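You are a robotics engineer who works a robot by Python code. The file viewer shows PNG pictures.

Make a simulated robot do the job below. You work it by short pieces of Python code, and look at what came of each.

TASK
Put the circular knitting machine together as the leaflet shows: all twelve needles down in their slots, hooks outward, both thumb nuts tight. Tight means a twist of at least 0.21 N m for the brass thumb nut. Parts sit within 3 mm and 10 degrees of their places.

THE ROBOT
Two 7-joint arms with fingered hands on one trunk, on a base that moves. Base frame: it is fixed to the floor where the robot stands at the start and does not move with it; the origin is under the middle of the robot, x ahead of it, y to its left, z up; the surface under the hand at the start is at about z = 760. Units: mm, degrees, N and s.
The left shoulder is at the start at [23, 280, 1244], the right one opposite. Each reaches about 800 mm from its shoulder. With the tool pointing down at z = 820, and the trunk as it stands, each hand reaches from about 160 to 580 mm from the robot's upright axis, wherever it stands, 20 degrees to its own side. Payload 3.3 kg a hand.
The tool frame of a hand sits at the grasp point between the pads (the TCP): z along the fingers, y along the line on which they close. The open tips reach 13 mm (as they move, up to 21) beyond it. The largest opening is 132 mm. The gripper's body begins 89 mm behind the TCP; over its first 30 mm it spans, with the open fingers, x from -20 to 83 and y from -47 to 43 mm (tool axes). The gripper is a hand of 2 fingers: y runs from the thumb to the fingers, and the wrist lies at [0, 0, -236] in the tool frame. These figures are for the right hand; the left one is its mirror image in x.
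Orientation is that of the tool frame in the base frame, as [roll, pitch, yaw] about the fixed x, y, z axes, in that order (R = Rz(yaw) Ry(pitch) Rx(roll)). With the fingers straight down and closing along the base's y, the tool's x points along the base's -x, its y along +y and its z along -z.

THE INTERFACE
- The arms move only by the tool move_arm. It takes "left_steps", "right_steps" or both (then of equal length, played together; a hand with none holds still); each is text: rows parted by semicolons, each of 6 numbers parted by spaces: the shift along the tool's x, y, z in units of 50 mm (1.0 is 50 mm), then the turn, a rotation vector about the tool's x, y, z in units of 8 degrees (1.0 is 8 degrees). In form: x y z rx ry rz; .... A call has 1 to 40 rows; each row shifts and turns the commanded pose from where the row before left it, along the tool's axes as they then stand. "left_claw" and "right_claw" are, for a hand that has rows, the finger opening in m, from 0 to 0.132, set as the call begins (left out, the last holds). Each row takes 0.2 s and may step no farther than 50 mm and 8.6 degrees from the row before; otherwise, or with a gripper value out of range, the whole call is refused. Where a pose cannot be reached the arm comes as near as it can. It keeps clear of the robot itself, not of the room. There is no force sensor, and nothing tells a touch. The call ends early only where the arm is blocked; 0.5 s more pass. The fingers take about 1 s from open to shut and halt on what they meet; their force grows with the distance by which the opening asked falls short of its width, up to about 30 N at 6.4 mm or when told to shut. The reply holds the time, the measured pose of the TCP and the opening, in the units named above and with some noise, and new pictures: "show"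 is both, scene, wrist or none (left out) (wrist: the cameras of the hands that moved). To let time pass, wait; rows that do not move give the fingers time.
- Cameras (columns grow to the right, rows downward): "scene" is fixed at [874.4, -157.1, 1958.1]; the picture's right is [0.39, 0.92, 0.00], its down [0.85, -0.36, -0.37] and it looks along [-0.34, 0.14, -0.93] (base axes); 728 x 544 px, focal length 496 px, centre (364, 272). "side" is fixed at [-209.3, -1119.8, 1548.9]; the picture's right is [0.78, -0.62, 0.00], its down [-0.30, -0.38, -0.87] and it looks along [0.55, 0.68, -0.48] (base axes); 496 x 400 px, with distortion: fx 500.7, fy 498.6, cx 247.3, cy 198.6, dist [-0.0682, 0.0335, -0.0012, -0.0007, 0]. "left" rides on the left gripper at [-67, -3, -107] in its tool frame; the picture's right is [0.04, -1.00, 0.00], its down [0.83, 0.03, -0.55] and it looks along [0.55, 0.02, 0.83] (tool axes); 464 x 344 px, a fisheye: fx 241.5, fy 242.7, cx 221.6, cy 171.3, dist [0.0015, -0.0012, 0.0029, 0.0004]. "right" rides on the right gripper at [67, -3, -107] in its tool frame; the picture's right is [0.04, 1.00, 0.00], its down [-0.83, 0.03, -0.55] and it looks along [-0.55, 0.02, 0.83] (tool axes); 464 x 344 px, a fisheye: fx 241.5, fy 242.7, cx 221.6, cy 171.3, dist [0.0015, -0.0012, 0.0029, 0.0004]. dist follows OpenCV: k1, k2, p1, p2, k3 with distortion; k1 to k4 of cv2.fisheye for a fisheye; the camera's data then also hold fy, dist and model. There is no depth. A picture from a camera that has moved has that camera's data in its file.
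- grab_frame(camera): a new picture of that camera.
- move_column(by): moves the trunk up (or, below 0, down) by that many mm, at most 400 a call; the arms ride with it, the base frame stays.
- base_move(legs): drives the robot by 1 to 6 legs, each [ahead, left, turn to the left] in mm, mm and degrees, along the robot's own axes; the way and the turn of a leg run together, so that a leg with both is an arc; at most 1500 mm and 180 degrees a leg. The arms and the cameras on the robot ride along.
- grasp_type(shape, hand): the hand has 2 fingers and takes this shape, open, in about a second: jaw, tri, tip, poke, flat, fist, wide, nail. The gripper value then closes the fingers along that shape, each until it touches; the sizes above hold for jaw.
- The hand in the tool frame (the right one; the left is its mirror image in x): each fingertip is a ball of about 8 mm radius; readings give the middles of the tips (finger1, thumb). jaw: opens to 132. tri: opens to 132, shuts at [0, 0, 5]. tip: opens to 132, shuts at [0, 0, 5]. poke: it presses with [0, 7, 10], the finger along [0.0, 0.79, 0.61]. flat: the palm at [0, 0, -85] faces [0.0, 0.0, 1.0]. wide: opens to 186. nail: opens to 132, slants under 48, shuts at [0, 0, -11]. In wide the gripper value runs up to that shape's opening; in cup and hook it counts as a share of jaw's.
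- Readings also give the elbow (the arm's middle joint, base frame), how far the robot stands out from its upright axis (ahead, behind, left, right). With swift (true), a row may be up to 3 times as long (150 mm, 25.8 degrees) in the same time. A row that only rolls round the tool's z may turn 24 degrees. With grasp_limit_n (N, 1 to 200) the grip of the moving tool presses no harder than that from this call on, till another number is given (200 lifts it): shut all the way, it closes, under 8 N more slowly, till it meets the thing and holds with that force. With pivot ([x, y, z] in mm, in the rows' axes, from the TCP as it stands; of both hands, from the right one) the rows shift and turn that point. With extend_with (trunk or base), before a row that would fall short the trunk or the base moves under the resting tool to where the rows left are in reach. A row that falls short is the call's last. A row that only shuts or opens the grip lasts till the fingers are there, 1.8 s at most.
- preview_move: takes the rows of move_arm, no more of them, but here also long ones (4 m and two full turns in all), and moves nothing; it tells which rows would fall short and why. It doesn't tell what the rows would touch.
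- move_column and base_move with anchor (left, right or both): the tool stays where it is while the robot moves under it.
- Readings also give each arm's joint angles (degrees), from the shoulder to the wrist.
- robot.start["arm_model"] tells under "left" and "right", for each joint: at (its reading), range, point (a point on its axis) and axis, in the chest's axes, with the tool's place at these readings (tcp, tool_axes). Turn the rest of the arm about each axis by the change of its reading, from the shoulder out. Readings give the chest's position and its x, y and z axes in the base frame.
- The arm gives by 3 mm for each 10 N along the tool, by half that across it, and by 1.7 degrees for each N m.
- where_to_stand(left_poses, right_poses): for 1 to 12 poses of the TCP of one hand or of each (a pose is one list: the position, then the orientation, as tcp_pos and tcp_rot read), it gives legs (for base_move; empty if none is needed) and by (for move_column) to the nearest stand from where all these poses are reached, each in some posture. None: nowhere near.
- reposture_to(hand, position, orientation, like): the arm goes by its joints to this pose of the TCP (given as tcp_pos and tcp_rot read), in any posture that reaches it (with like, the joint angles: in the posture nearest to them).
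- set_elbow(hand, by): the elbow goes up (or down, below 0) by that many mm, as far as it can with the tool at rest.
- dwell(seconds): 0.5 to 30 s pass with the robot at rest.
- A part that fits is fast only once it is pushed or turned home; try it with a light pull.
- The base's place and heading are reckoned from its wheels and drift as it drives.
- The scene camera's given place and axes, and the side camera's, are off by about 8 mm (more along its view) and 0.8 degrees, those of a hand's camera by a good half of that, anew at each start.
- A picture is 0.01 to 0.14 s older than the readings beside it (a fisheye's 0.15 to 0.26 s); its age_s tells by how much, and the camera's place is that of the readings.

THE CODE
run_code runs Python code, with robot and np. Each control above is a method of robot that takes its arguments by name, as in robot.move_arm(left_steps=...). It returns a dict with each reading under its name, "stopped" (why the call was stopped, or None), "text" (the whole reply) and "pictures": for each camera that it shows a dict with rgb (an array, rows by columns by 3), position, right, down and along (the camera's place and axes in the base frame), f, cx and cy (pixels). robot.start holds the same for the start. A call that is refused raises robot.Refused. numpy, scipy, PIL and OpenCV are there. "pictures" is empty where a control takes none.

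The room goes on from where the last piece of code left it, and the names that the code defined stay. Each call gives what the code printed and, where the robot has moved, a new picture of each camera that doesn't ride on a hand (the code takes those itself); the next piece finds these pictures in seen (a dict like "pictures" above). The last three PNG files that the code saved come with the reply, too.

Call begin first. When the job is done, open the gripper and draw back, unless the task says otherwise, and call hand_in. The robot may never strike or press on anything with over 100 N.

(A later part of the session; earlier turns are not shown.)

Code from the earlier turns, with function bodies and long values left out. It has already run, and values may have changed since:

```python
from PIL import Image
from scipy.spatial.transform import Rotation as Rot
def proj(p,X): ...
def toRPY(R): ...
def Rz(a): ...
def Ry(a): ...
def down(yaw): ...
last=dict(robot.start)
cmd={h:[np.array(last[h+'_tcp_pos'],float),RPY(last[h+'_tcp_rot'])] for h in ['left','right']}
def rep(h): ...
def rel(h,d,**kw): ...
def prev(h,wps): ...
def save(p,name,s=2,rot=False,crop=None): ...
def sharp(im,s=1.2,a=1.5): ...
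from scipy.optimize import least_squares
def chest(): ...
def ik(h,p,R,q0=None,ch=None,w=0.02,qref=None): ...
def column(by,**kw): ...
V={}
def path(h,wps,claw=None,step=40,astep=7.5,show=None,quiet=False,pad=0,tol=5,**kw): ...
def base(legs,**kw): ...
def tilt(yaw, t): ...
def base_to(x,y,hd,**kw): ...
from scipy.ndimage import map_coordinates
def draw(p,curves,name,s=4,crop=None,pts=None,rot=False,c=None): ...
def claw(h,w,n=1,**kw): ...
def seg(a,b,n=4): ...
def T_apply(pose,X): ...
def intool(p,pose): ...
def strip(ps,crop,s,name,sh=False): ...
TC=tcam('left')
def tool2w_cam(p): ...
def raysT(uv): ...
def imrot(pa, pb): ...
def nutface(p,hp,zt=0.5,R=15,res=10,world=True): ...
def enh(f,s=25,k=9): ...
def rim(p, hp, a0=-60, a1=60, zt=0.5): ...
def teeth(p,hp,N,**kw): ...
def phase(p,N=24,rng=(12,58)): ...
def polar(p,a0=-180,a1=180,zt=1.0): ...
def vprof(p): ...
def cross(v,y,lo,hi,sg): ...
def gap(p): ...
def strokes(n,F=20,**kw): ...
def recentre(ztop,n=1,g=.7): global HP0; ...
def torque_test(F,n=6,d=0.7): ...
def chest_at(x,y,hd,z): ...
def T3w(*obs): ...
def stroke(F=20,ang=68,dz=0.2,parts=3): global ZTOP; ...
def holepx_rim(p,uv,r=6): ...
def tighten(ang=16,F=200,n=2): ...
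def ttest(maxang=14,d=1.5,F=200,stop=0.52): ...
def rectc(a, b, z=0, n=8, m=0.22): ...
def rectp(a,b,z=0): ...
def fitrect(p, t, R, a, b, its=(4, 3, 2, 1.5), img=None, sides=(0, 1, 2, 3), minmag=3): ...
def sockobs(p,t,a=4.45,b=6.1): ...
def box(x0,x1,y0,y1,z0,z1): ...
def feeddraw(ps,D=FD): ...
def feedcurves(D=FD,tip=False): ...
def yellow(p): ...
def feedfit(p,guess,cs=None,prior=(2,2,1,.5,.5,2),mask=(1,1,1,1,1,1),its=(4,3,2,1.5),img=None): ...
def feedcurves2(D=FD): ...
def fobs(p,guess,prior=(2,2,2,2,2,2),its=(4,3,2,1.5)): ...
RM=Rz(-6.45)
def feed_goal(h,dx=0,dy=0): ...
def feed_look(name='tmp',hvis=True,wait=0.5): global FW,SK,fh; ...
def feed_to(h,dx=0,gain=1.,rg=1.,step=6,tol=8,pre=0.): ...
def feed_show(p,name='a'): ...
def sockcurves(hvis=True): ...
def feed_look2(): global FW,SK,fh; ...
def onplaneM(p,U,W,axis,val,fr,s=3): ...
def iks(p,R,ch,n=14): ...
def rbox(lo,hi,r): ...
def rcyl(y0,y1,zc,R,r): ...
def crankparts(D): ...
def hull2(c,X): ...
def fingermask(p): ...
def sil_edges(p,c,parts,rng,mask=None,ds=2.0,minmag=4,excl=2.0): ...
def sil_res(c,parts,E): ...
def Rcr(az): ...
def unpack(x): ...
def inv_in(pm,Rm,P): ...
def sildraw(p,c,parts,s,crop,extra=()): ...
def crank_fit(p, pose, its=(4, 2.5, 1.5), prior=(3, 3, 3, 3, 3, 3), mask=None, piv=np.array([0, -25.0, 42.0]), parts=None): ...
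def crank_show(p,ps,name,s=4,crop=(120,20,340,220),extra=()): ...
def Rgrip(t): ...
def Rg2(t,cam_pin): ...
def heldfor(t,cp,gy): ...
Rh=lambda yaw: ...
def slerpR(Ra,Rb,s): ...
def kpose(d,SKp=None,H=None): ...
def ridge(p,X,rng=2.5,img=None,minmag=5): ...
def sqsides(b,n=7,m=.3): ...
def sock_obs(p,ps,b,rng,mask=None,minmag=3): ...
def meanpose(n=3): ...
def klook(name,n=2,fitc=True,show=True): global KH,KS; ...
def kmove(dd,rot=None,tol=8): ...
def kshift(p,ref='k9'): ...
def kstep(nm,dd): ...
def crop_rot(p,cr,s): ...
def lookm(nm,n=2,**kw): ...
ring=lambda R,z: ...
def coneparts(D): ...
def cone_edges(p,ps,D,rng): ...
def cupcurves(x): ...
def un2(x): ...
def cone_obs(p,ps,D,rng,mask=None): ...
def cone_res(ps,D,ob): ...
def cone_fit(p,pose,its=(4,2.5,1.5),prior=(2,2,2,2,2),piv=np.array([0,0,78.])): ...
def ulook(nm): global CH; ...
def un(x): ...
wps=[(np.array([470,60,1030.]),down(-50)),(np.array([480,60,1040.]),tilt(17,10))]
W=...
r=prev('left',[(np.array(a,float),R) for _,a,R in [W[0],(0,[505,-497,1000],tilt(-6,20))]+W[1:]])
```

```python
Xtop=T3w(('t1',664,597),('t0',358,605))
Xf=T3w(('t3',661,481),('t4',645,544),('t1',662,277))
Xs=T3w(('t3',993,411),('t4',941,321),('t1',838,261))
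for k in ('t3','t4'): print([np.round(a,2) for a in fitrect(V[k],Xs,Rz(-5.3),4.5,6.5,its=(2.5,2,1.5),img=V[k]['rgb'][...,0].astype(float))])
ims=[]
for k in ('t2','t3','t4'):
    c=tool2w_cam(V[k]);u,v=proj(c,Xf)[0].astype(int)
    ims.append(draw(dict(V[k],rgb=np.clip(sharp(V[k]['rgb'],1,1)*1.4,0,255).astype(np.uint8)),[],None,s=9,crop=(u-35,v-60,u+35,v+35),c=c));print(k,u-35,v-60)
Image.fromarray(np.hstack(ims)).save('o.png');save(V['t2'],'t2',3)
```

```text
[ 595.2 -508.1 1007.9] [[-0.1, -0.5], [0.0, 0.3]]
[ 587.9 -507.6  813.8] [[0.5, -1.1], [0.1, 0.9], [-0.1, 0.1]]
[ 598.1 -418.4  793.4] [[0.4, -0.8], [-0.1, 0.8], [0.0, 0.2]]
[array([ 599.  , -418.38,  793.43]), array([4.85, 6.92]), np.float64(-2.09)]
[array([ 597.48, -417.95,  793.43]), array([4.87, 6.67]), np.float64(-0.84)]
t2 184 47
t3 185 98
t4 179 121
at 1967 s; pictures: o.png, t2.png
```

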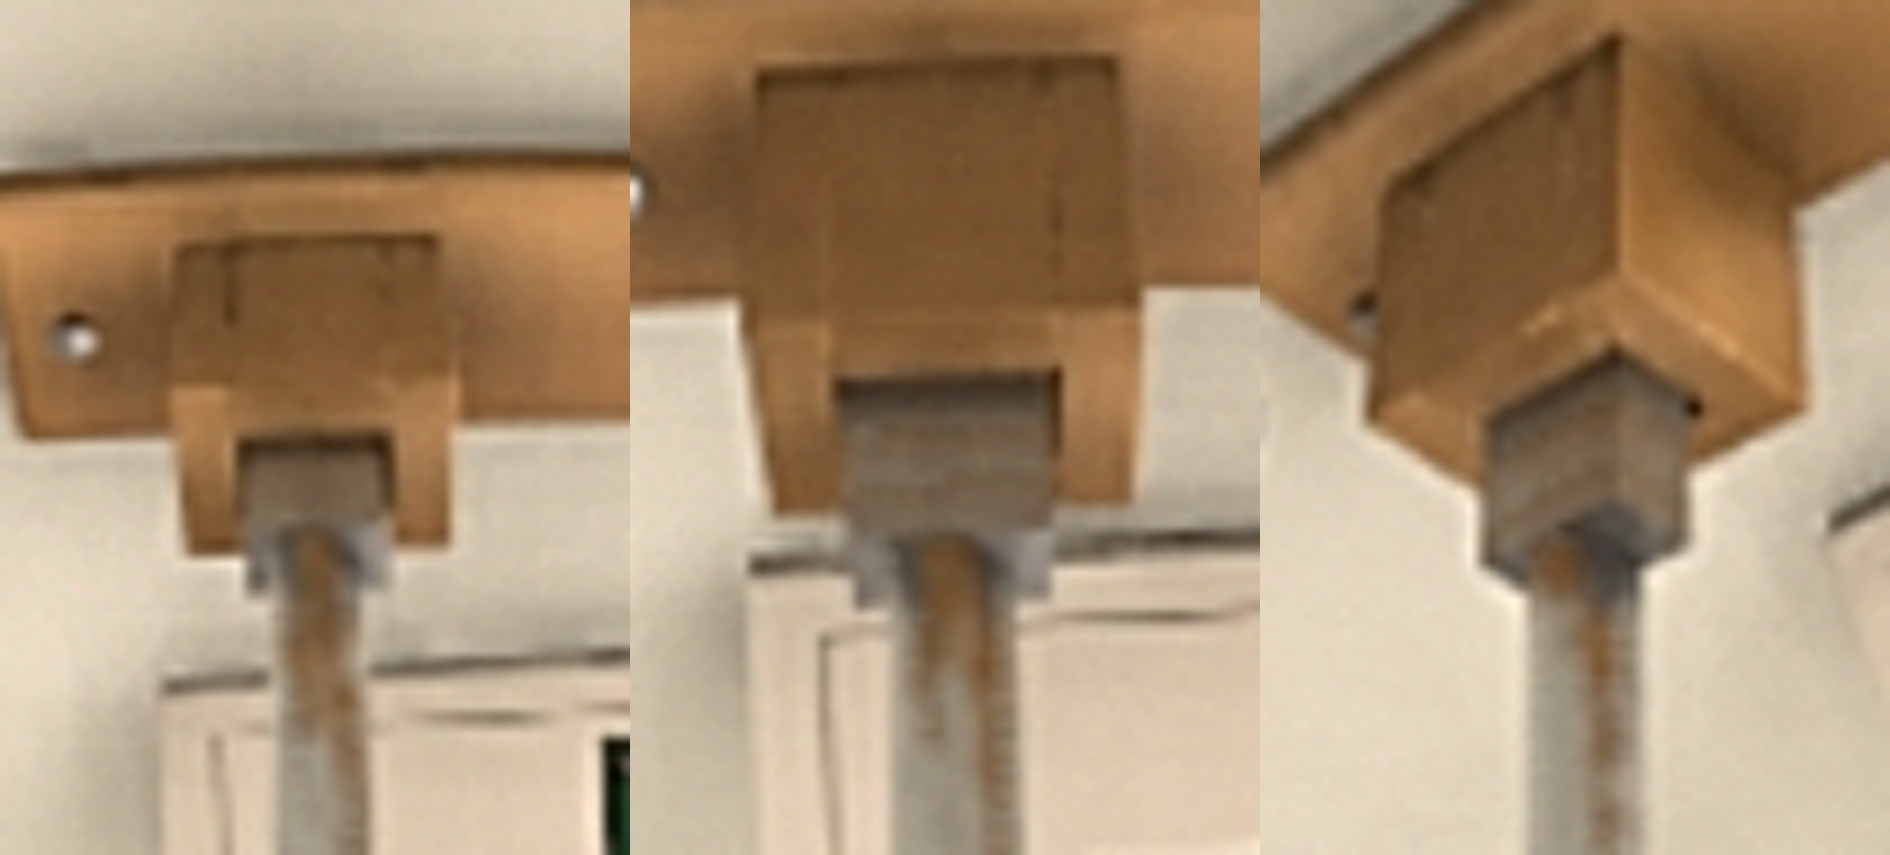

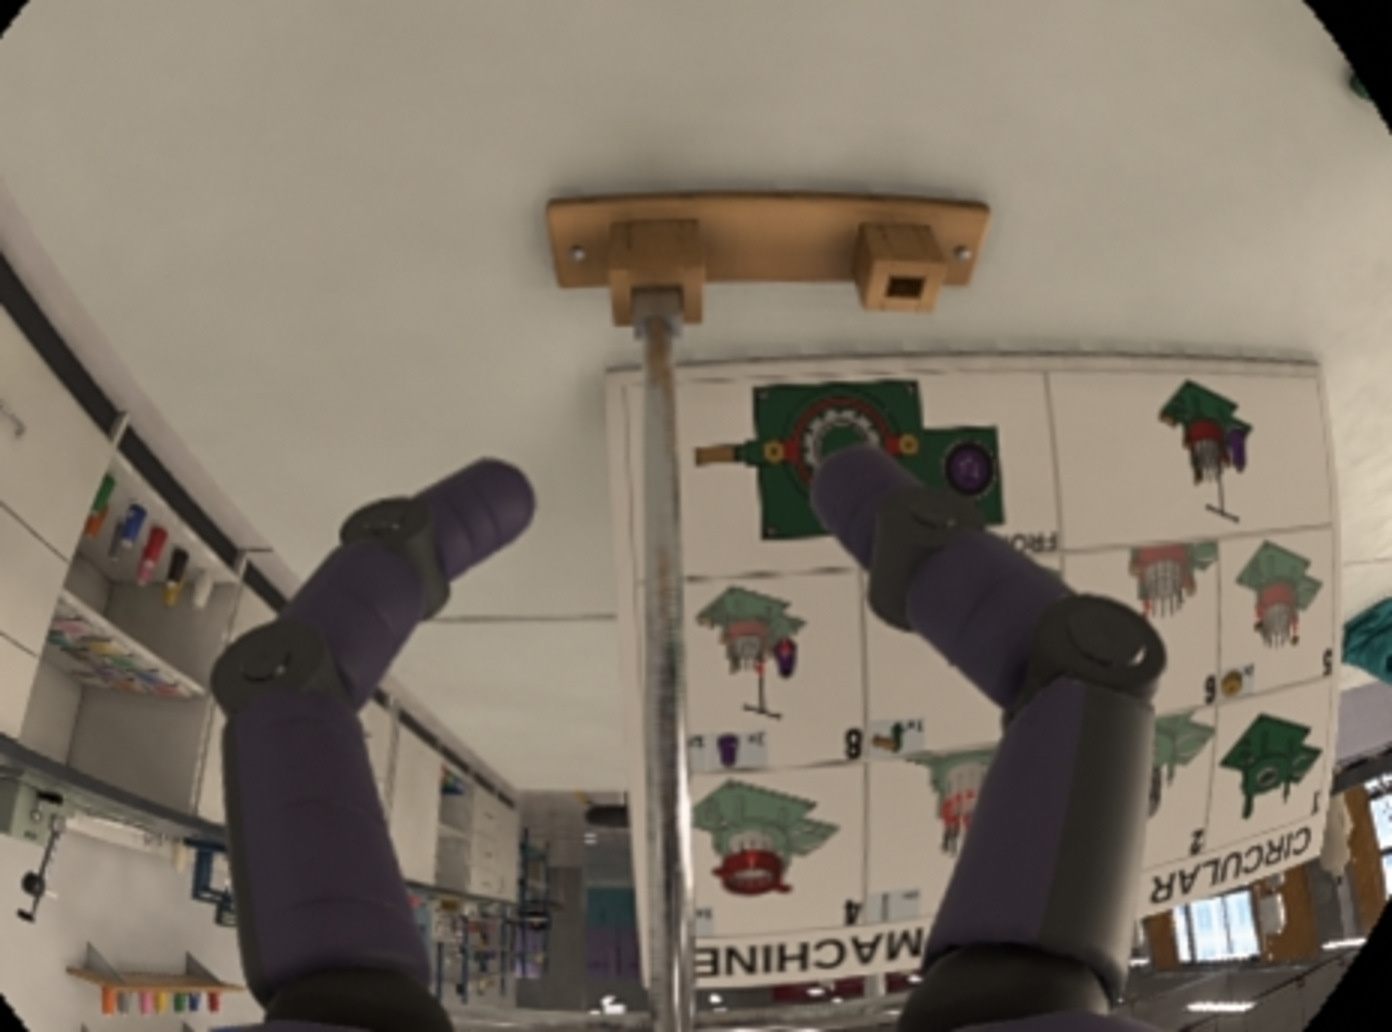

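```python
def boxpts(a,b,z0,z1): return np.array([[sx*a,sy*b,z] for sx in(-1,1) for sy in(-1,1) for z in (z0,z1)])
def pole_pts(ps,zs,r):
    # silhouette points of the pole, in tool frame
    C=T_apply(ps,np.c_[np.zeros((len(zs),2)),zs]);v=C-TC['position'];n=np.cross(ps[1][:,2],v);n/=np.linalg.norm(n,axis=1)[:,None]
    return C+r*n,C-r*n
def cedges(p,X,rng,minmag=4,mask=None):
    im=p['rgb'].astype(float);uv=proj(TC,X);t=np.gradient(uv,axis=0);t/=np.linalg.norm(t,axis=1)[:,None];N=np.c_[t[:,1],-t[:,0]];s=np.arange(-rng,rng+.01,.1);out=[]
    for i,(q,n,tt) in enumerate(zip(uv,N,t)):
        if q.min()<5 or q[0]>458 or q[1]>338: continue
        if mask is not None and mask[int(round(q[1])),int(round(q[0]))]: continue
        pp_=q+s[:,None]*n
        f=lambda o:np.stack([np.mean([map_coordinates(im[...,ch],(pp_+o*n+kk*tt).T[::-1],order=1) for kk in (-.7,0,.7)],0) for ch in range(3)],1)
        d=np.linalg.norm(f(.75)-f(-.75),axis=1)/1.7;j=np.argmax(d)
        if d[j]<minmag or j<3 or j>len(s)-4: continue
        w=np.clip(d-.7*d[j],0,None)*(np.abs(s-s[j])<1.2);out.append((i,q+n*(w*s).sum()/w.sum(),n))
    return out
ZS=np.arange(8,186,3.)
def mast_curves(ps,r,a,b,zlo=-10,zs=ZS):
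    A,B=pole_pts(ps,zs,r);cs=[A,B]
    c=ps[1].T@(TC['position']-ps[0]);cor=np.array([[-a,-b],[a,-b],[a,b],[-a,b]]);an=np.arctan2(*(( (cor-c[:2])@np.array([[-c[0],c[1]],[-c[1],-c[0]]]) ).T[::-1]))
    for k in (np.argmin(an),np.argmax(an)): cs.append(T_apply(ps,seg(np.r_[cor[k],zlo],np.r_[cor[k],-1.5],max(5,int(-zlo/2)))))
    cs.append(T_apply(ps,seg([a,-b+.7,0],[a,-r-1,0],3)));cs.append(T_apply(ps,seg([a,r+1,0],[a,b-.7,0],3)))
    return cs
vs=['t0','t1','t2','t3','t4'];R0=Rz(-6.5)@Ry(1.8)
def un(x):
    P=(Xf+x[:3],Rot.from_rotvec(np.radians(x[3:6])).as_matrix()@R0);out=[]
    for i,k in enumerate(vs):
        e=x[9+6*i:15+6*i];pm,Rm=V[k]['tcp'];out.append(inv_in(pm+e[:3],Rot.from_rotvec(np.radians(e[3:])).as_matrix()@Rm,P))
    return P,out
x=np.r_[np.zeros(6),4.5,5,8,np.zeros(6*len(vs))];mk_={k:fingermask(V[k]) for k in vs}
for rg in (3,2,1.5):
    P,Ps=un(x);Os=[[cedges(V[k],X,rg,mask=mk_[k]) for X in mast_curves(ps,*x[6:9])] for k,ps in zip(vs,Ps)]
    def f(x):
        P,Ps=un(x);r=[]
        for ps,O in zip(Ps,Os):
            for j,(X,E) in enumerate(zip(mast_curves(ps,*x[6:9]),O)):
                if E: r.append(((proj(TC,X[[e[0] for e in E]])-np.array([e[1] for e in E]))*np.array([e[2] for e in E])).sum(1)*(.6 if j<2 else 1))
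        return np.concatenate(r+[x[5:6]/1*.5,(x[6:9]-[4.5,5,8])/.3*.5,x[9:]/np.tile([.6,.6,.6,.15,.15,.15],len(vs))*1.])
    s=least_squares(f,x,loss='soft_l1',f_scale=.3);x=s.x
P,Ps=un(x);print(P[0],toRPY(P[1]),x[6:9],np.median(np.abs(s.fun)),x[9:].reshape(-1,6).round(2));TP=P;TD=x[6:9].copy()
print('top',T_apply(TP,np.array([[0,0,111.],[0,0,194.]])))
Image.fromarray(np.hstack([draw(V[k],mast_curves(ps,*TD)+[T_apply(ps,seg([0,-70,194],[0,70,194],30))],None,s=3.5,crop=(160,70,280,344),c=TC) for k,ps in zip(vs[1:],Ps[1:])])).save('o.png')
```

```text
[ 588.83 -507.68  814.7 ] [ 0.05  0.77 -6.7 ] [4.84 4.54 8.45] 0.13330087006635444 [[ 0.01 -0.08  0.05 -0.05 -0.01 -0.01]
 [-0.24 -0.21 -0.06 -0.01  0.12 -0.01]
 [ 0.01  0.4  -0.03 -0.    0.01  0.01]
 [-0.06  0.01 -0.15 -0.01  0.01  0.  ]
 [ 0.98  0.04  0.27  0.01 -0.03  0.01]]
top [[ 590.3  -507.96  925.69]
 [ 591.4  -508.17 1008.68]]
at 1967 s; pictures: o.png
```

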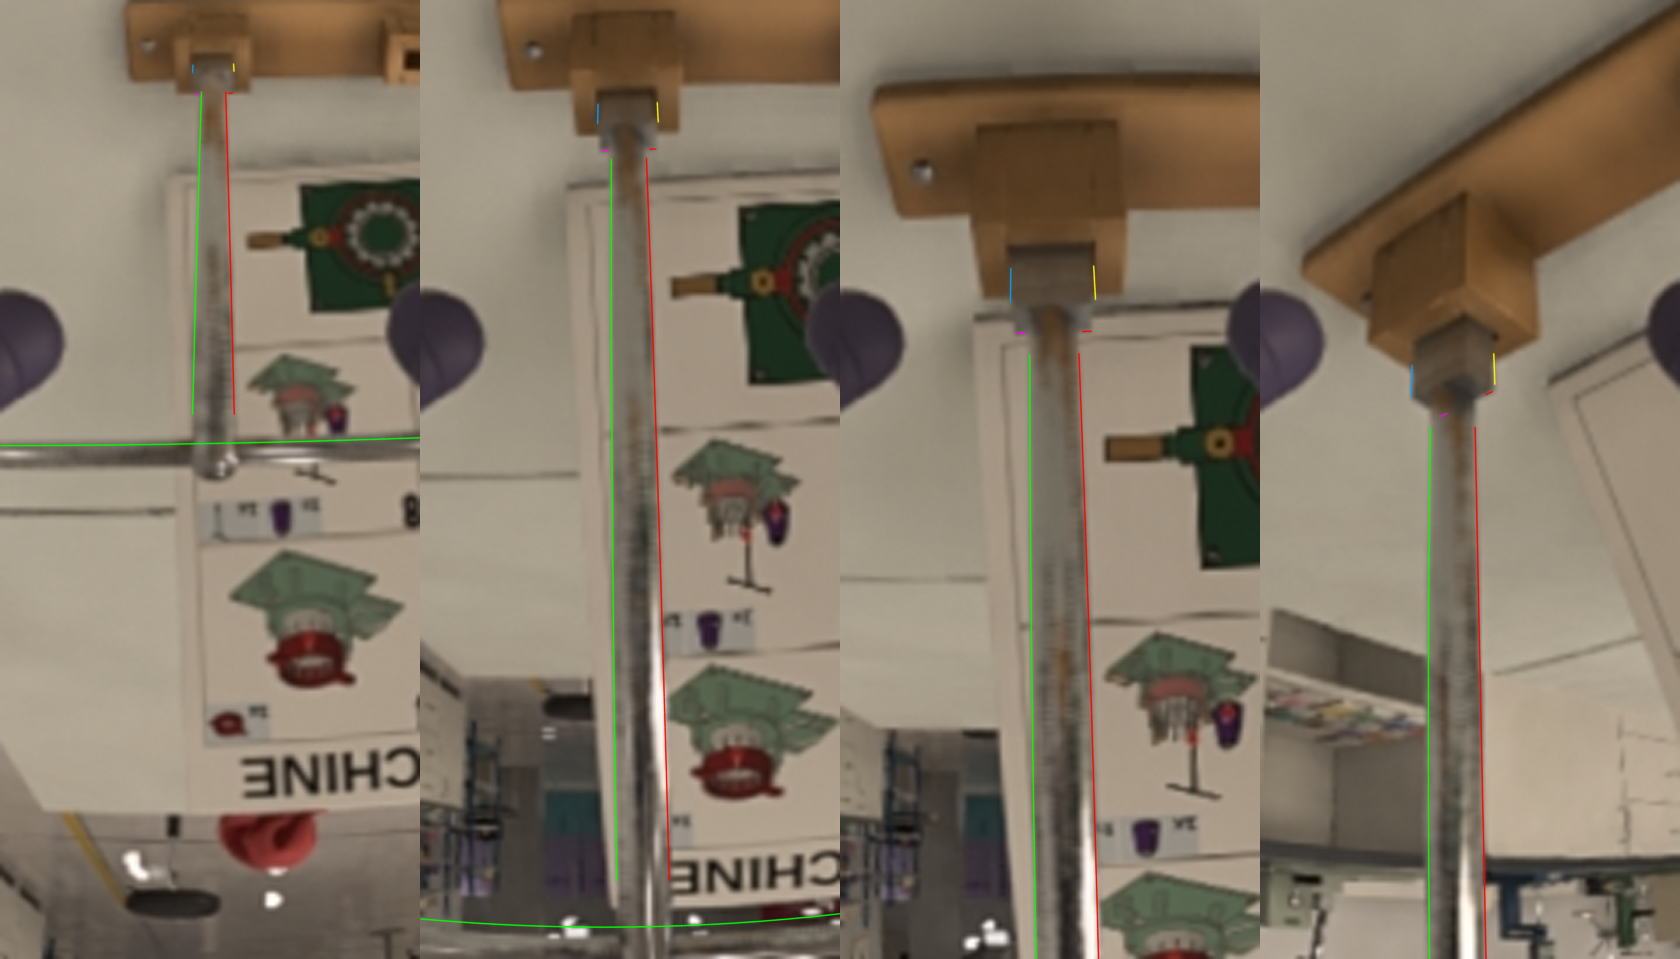

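```python
path('left',[(np.array([562,-452,880.]),tilt(-62,32))],step=20)
lookm('t5',n=4,s=3)
vs=['t0','t1','t2','t3','t4','t5'];mk_['t5']=fingermask(V['t5'])
x=np.r_[x[:9],np.zeros(6*len(vs))];x[6:9]=[4.9,5,8]
for rg in (3,2,1.5):
    P,Ps=un(x);Os=[[cedges(V[k],X,rg,mask=mk_[k]) for X in mast_curves(ps,*x[6:9])] for k,ps in zip(vs,Ps)]
    s=least_squares(f,x,loss='soft_l1',f_scale=.3);x=s.x
P,Ps=un(x);print(P[0],toRPY(P[1]),x[6:9],np.median(np.abs(s.fun)),x[9:].reshape(-1,6).round(2));TP=P;TD=x[6:9].copy()
print('top',T_apply(TP,np.array([[0,0,106.],[0,0,200.]])))
Image.fromarray(np.hstack([draw(V[k],mast_curves(ps,*TD)+[T_apply(ps,seg([0,-70,200],[0,70,200],30))],None,s=3.5,crop=(160,70,280,344),c=TC) for k,ps in zip(vs[1:],Ps[1:]) if k!='t3'])).save('o.png')
```

```text
left pos [ 562.4 -452.8  878.6] rot [179.9 -31.8 -61.9] err [ 0.4 -0.8 -1.4] aerr [0.14 0.17 0.05] open 50.1 q [  86.   32. -125.   92.  -23.  -19.   21.] t 1969.0
[ 589.41 -507.72  814.12] [ 0.03  0.33 -6.48] [4.84 4.51 8.58] 0.1500967519948726 [[ 0.   -0.15  0.06 -0.03 -0.03 -0.01]
 [-0.19 -0.18 -0.06  0.01  0.06 -0.01]
 [ 0.01  0.49 -0.01 -0.03  0.01  0.01]
 [-0.1   0.06 -0.27 -0.02  0.01  0.  ]
 [ 1.41  0.02  0.08  0.02 -0.03  0.01]
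 [ 0.03 -0.    0.1  -0.02  0.02 -0.  ]]
top [[ 590.01 -507.85  920.11]
 [ 590.54 -507.97 1014.11]]
at 1972 s; pictures: scene, side, t5.png, o.png
```

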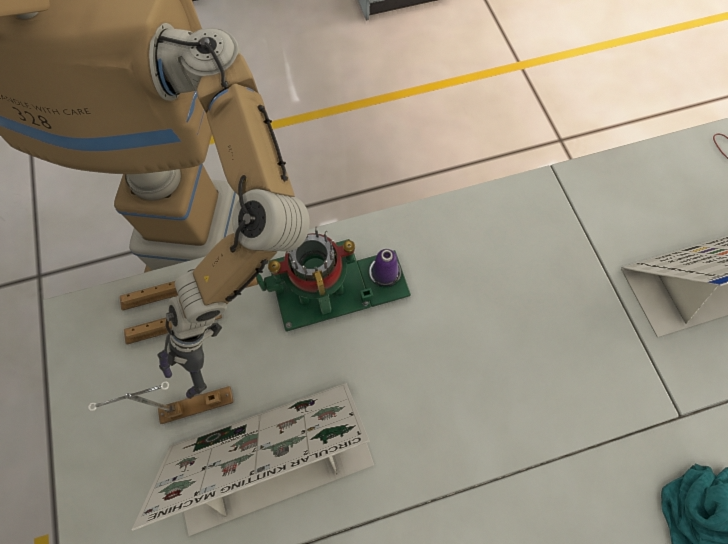

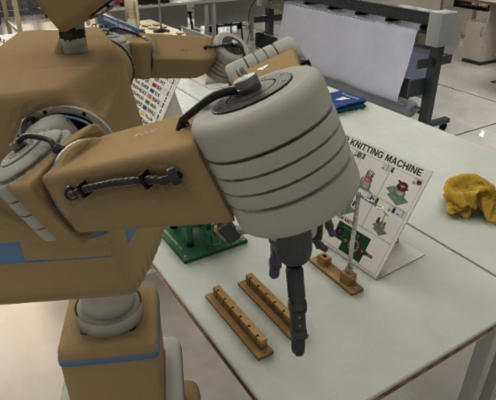

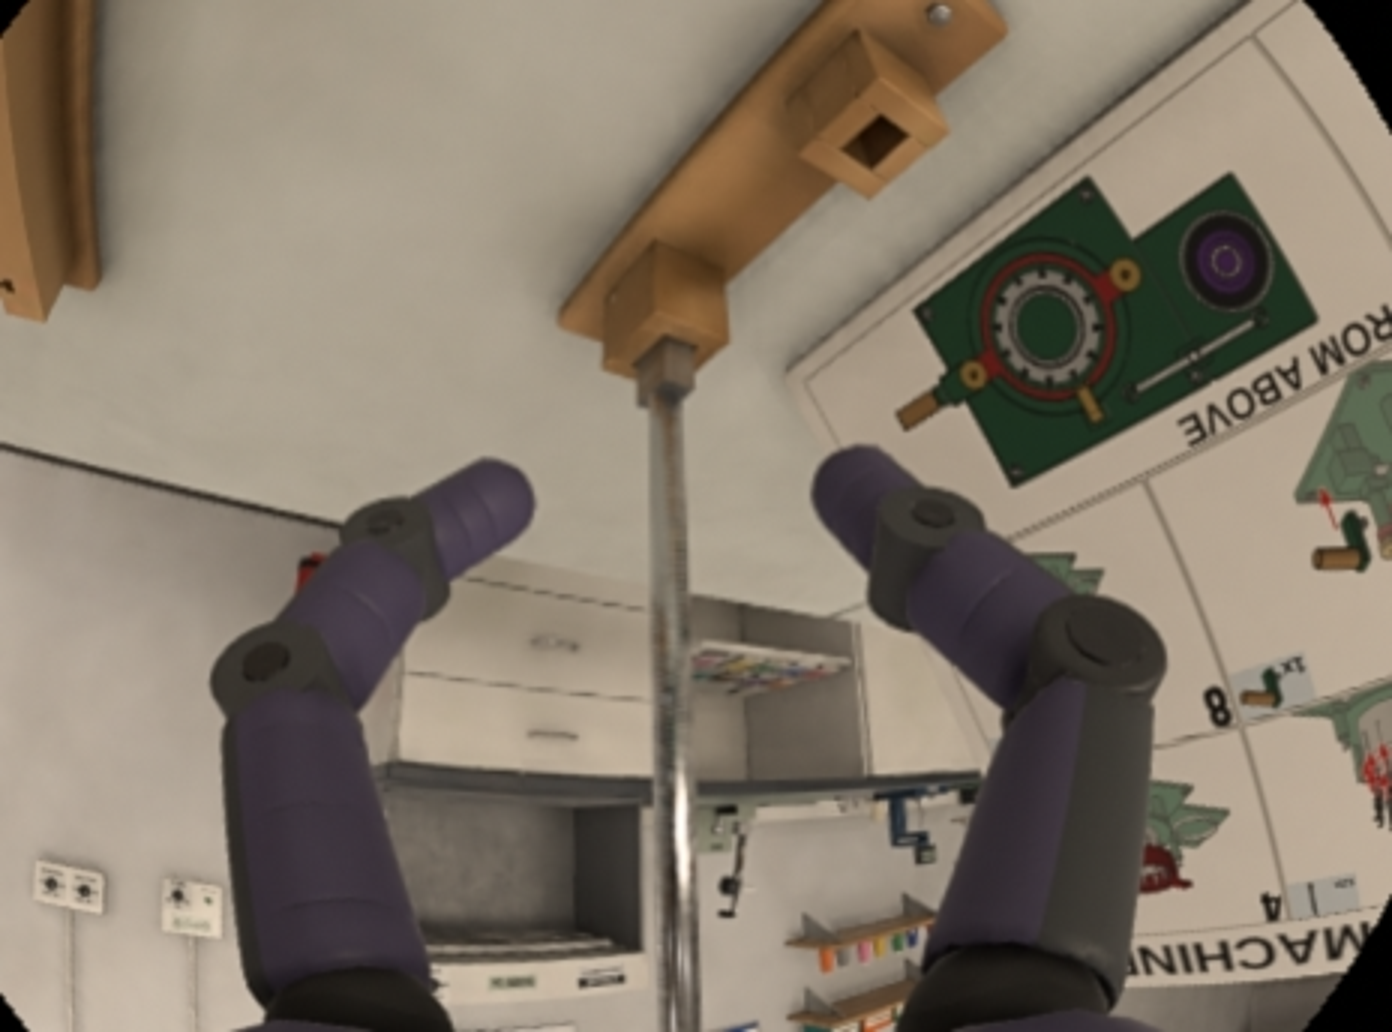

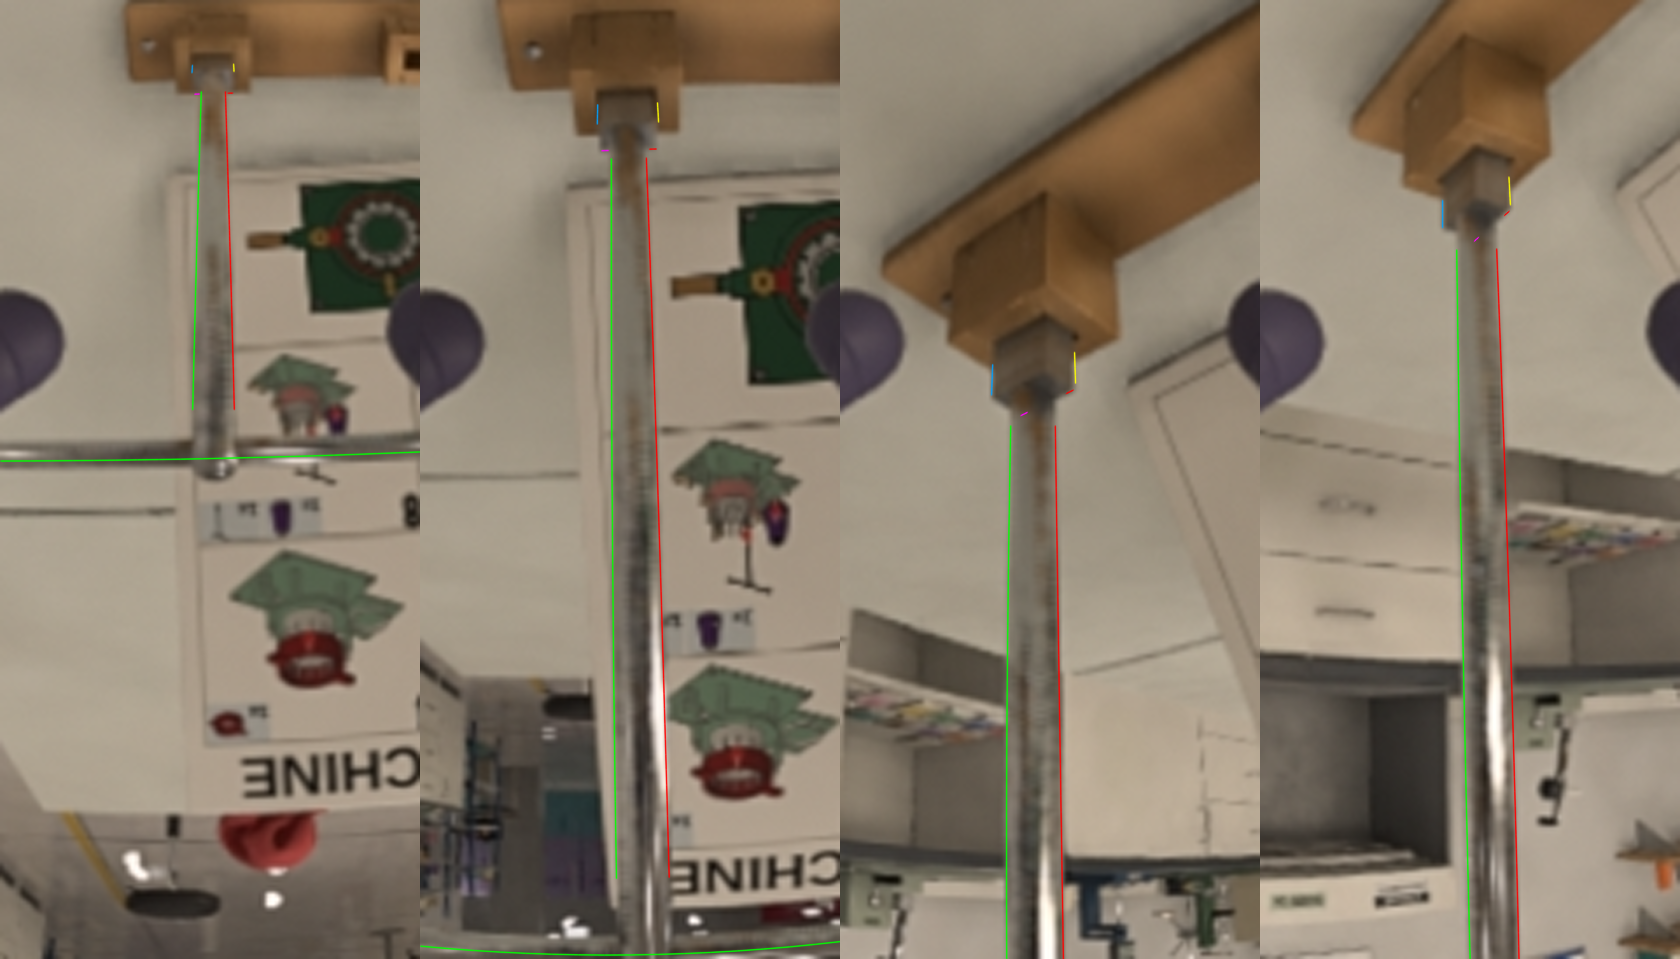

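```python
def mast_fit(p,pose,its=(3,2,1.5),prior=(1,1,.5,.5,.5,.3),zlo=-9,piv=np.array([0,0,106.]),zs=np.arange(8,170,3.),mask=None,bottom=None):
    m=fingermask(p) if mask is None else mask
    def mk(x):
        R=pose[1]@Rot.from_rotvec(np.radians(x[3:])).as_matrix();return pose[0]+pose[1]@(piv+x[:3])-R@piv,R
    def cv(ps):
        cs=mast_curves(ps,*TD,zlo=zlo,zs=zs)
        if bottom is not None: cs.append(T_apply(ps,seg([-TD[1],-6,bottom],[-TD[1],6,bottom],8)))
        return cs
    x=np.zeros(6)
    for rg in its:
        O=[cedges(p,X,rg,mask=m) for X in cv(mk(x))]
        def f(x):
            r=[((proj(TC,X[[e[0] for e in E]])-np.array([e[1] for e in E]))*np.array([e[2] for e in E])).sum(1)*(.5 if j<2 else 1) for j,(X,E) in enumerate(zip(cv(mk(x)),O)) if E]
            return np.concatenate(r+[x/np.array(prior)*.5])
        s=least_squares(f,x,loss='soft_l1',f_scale=.3);x=s.x
    return mk(x),x,float(np.median(np.abs(s.fun))),cv(mk(x))
TD=np.array([4.9,4.9,8.15])
Rg=tilt(-6.5,25);G=T_apply(TP,np.array([[0,0,106.]]))[0];pg=G-Rg@np.array([0,0,4.6]);ex=RM[:,0]
wps=[(np.array([535,-470,900.]),tilt(-35,28)),(pg-45*ex,Rg),(pg-12*ex,Rg)]
r=prev('left',wps+[(pg,Rg),(pg+[0,0,65],Rg)]);assert 'every row' in r['text']
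path('left',wps,step=15,claw=34)
p=lookm('t6',n=3,sv=False)
ps,x,r,cs=mast_fit(p,intool(p,TP));g=T_apply(ps,np.array([[0,0,106.]]))[0];print(x.round(2),r,'pole - tips',(ps[1].T@(g-[0,0,4.6])).round(2),last['left_fingertips'])
draw(p,cs,'t6',s=3,c=TC)
```

```text
every row is in reach
left fingertips at the last pose, as now bent (base frame): [[585.0, -542.0, 984.0], [593.0, -475.0, 985.0]]
left pos [ 575.2 -507.3  923.3] rot [179.9 -25.1  -6.5] err [-0.95 -1.02 -0.98] aerr [-0.1  -0.09 -0.04] open 34.5 q [  85.    1. -107.   61.  -70.  -22.   83.] t 1974.8
[-0.5  -0.24 -0.03 -0.06  0.16 -0.05] 0.11942789230911352 pole - tips [12.32  0.89  1.08] [[0.9, 24.3, 4.4], [0.3, -26.0, 4.8]]
at 1977 s; pictures: scene, side, t6.png
```

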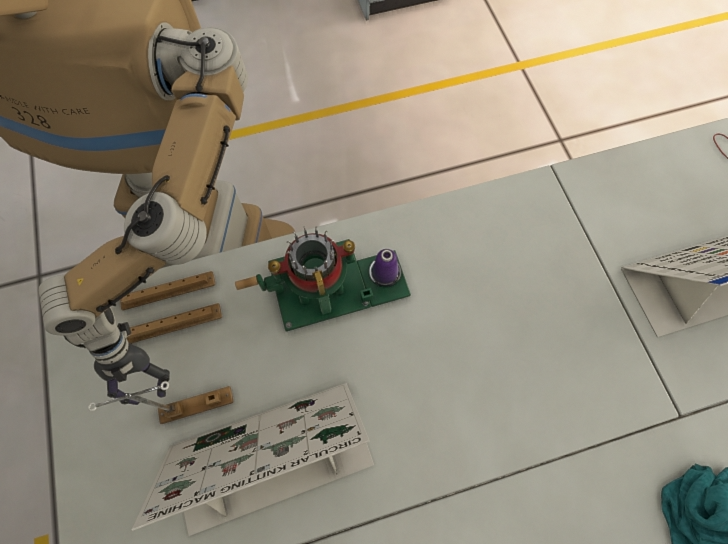

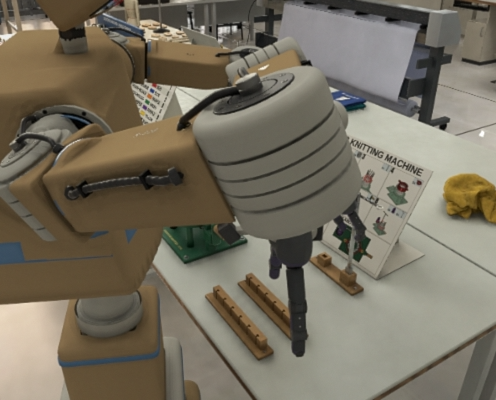

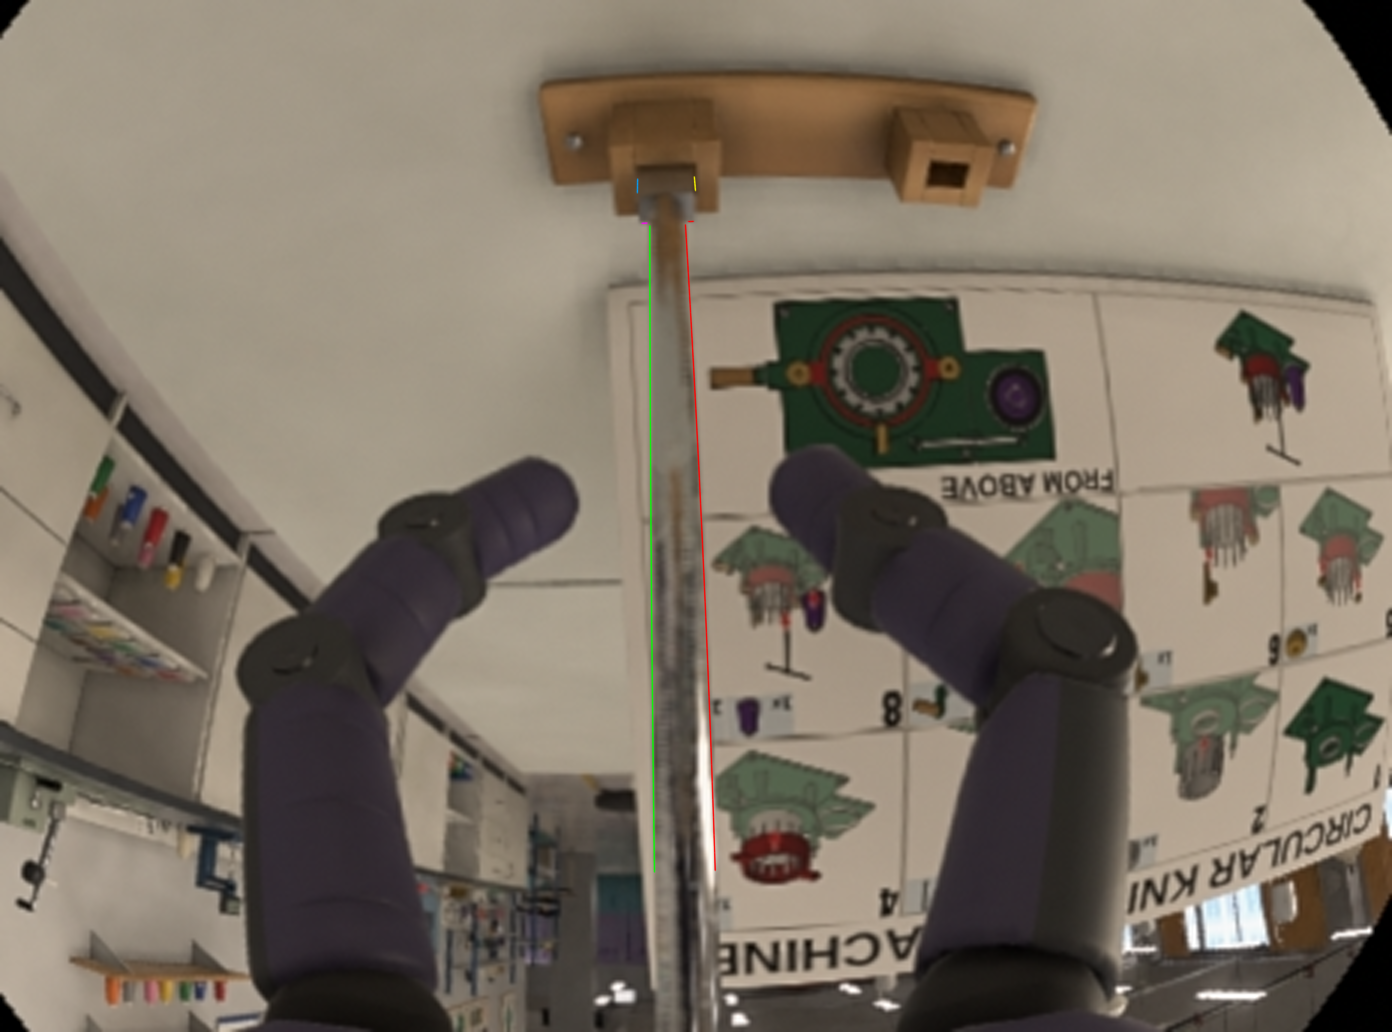

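```python
def tcheck(nm,n=3):
    p=lookm(nm,n=n,sv=False)
    ps,x,r,cs=mast_fit(p,intool(p,TP));g=T_apply(ps,np.array([[0,0,106.]]))[0];e=ps[1].T@(g-[0,0,4.6]);print(nm,x.round(2),round(r,2),'pole - tips',e.round(2))
    return p,ps,e,cs
rel('left',RM@np.array([12.2,0.8,0]),step=6,claw=24)
p,ps,e,cs=tcheck('t7')
if np.abs(e[:2]).max()>0.5:
    rel('left',RM@np.r_[e[:2]*.7,0]);p,ps,e,cs=tcheck('t7')
claw('left',16,2)
claw('left',0,1,grasp_limit_n=5)
claw('left',0,2,grasp_limit_n=200)
p,ps,e,cs=tcheck('t8');TH=ps;rep('left')
draw(p,cs,'t8',s=3,c=TC)
```

```text
left pos [ 586.6 -507.5  924.3] rot [-180.   -25.1   -6.6] err [-1.77 -0.64  0.02] aerr [-0.01 -0.1  -0.1 ] open 22.0 q [  85.    1. -107.   57.  -68.  -20.   80.] t 1977.8
t7 [-0.42  0.22 -0.01  0.06  0.18 -0.02] 0.11 pole - tips [ 1.15  0.37 -0.12]
left pos [ 588.1 -508.1  923.7] rot [179.9 -25.1  -6.5] err [-1.09 -1.4  -0.58] aerr [-0.1  -0.09 -0.04] open 22.5 q [  85.    1. -107.   56.  -68.  -20.   80.] t 1980.3
t7 [-1.12 -0.48  0.07 -0.03  0.14  0.01] 0.13 pole - tips [-0.85  0.12  0.72]
open 15.7 [[0.5, 18.0, 5.3], [0.2, -17.7, 5.3]]  
open 4.7 [[-0.7, 12.1, 4.1], [-0.6, -9.5, 4.9]]  
open 0.0 [[0.3, 6.3, 4.8], [0.7, -5.7, 4.0]]  
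t8 [-0.27 -1.41  0.05  0.31  1.46  0.01] 0.19 pole - tips [-0.12 -0.71  0.25]
left pos [ 587.8 -508.3  924.1] rot [-180.   -25.1   -6.5] err [-1.39 -1.6  -0.18] aerr [-0.01 -0.1   0.  ] open 0.0 q [  85.    1. -107.   57.  -68.  -20.   80.] t 1987.8
at 1988 s; pictures: scene, side, t8.png
```

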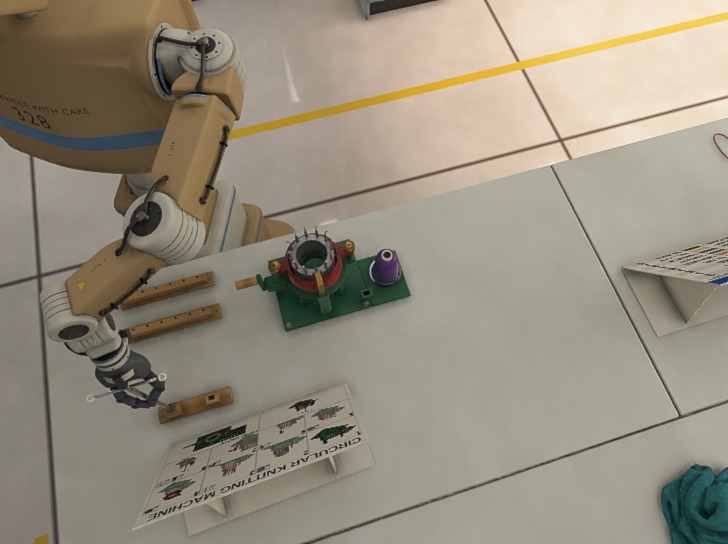

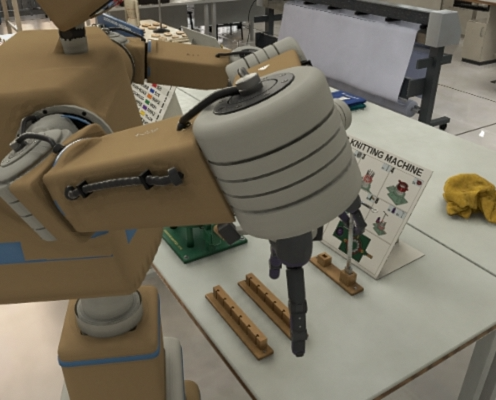

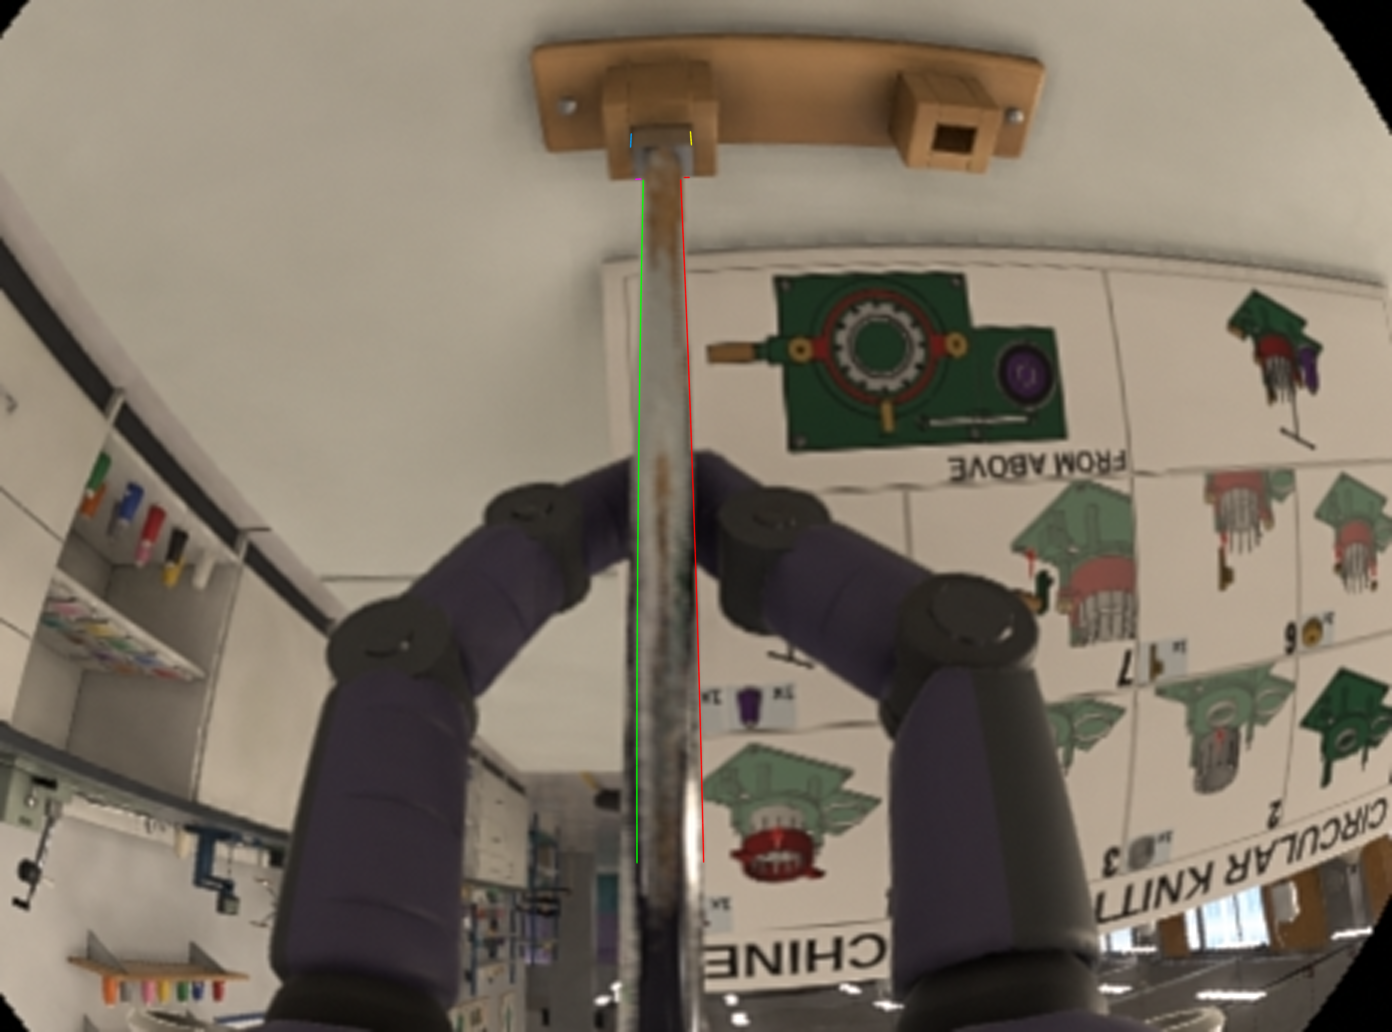

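```python
claw('left',30,4)
p=lookm('t9',n=3,sv=False)
ps,x,r,cs=mast_fit(p,intool(p,TP),its=(5,3,2,1.5),prior=(5,3,.3,3,3,.5));g=T_apply(ps,np.array([[0,0,106.]]))[0];print(x.round(2),round(r,2),'pole - tips',(ps[1].T@(g-[0,0,4.6])).round(2))
draw(p,cs,'t9',s=3,c=TC)
strip([V[k] for k in ('t7','t8','t9')],(160,0,285,344),4,'o')
```

```text
open 30.5 [[-0.2, 22.8, 4.5], [0.0, -23.4, 4.8]]  
[-11.46   0.52  -0.    -0.11  -4.37   0.02] 0.09 pole - tips [-11.12   1.22   1.03]
at 1991 s; pictures: scene, side, t9.png, o.png
```

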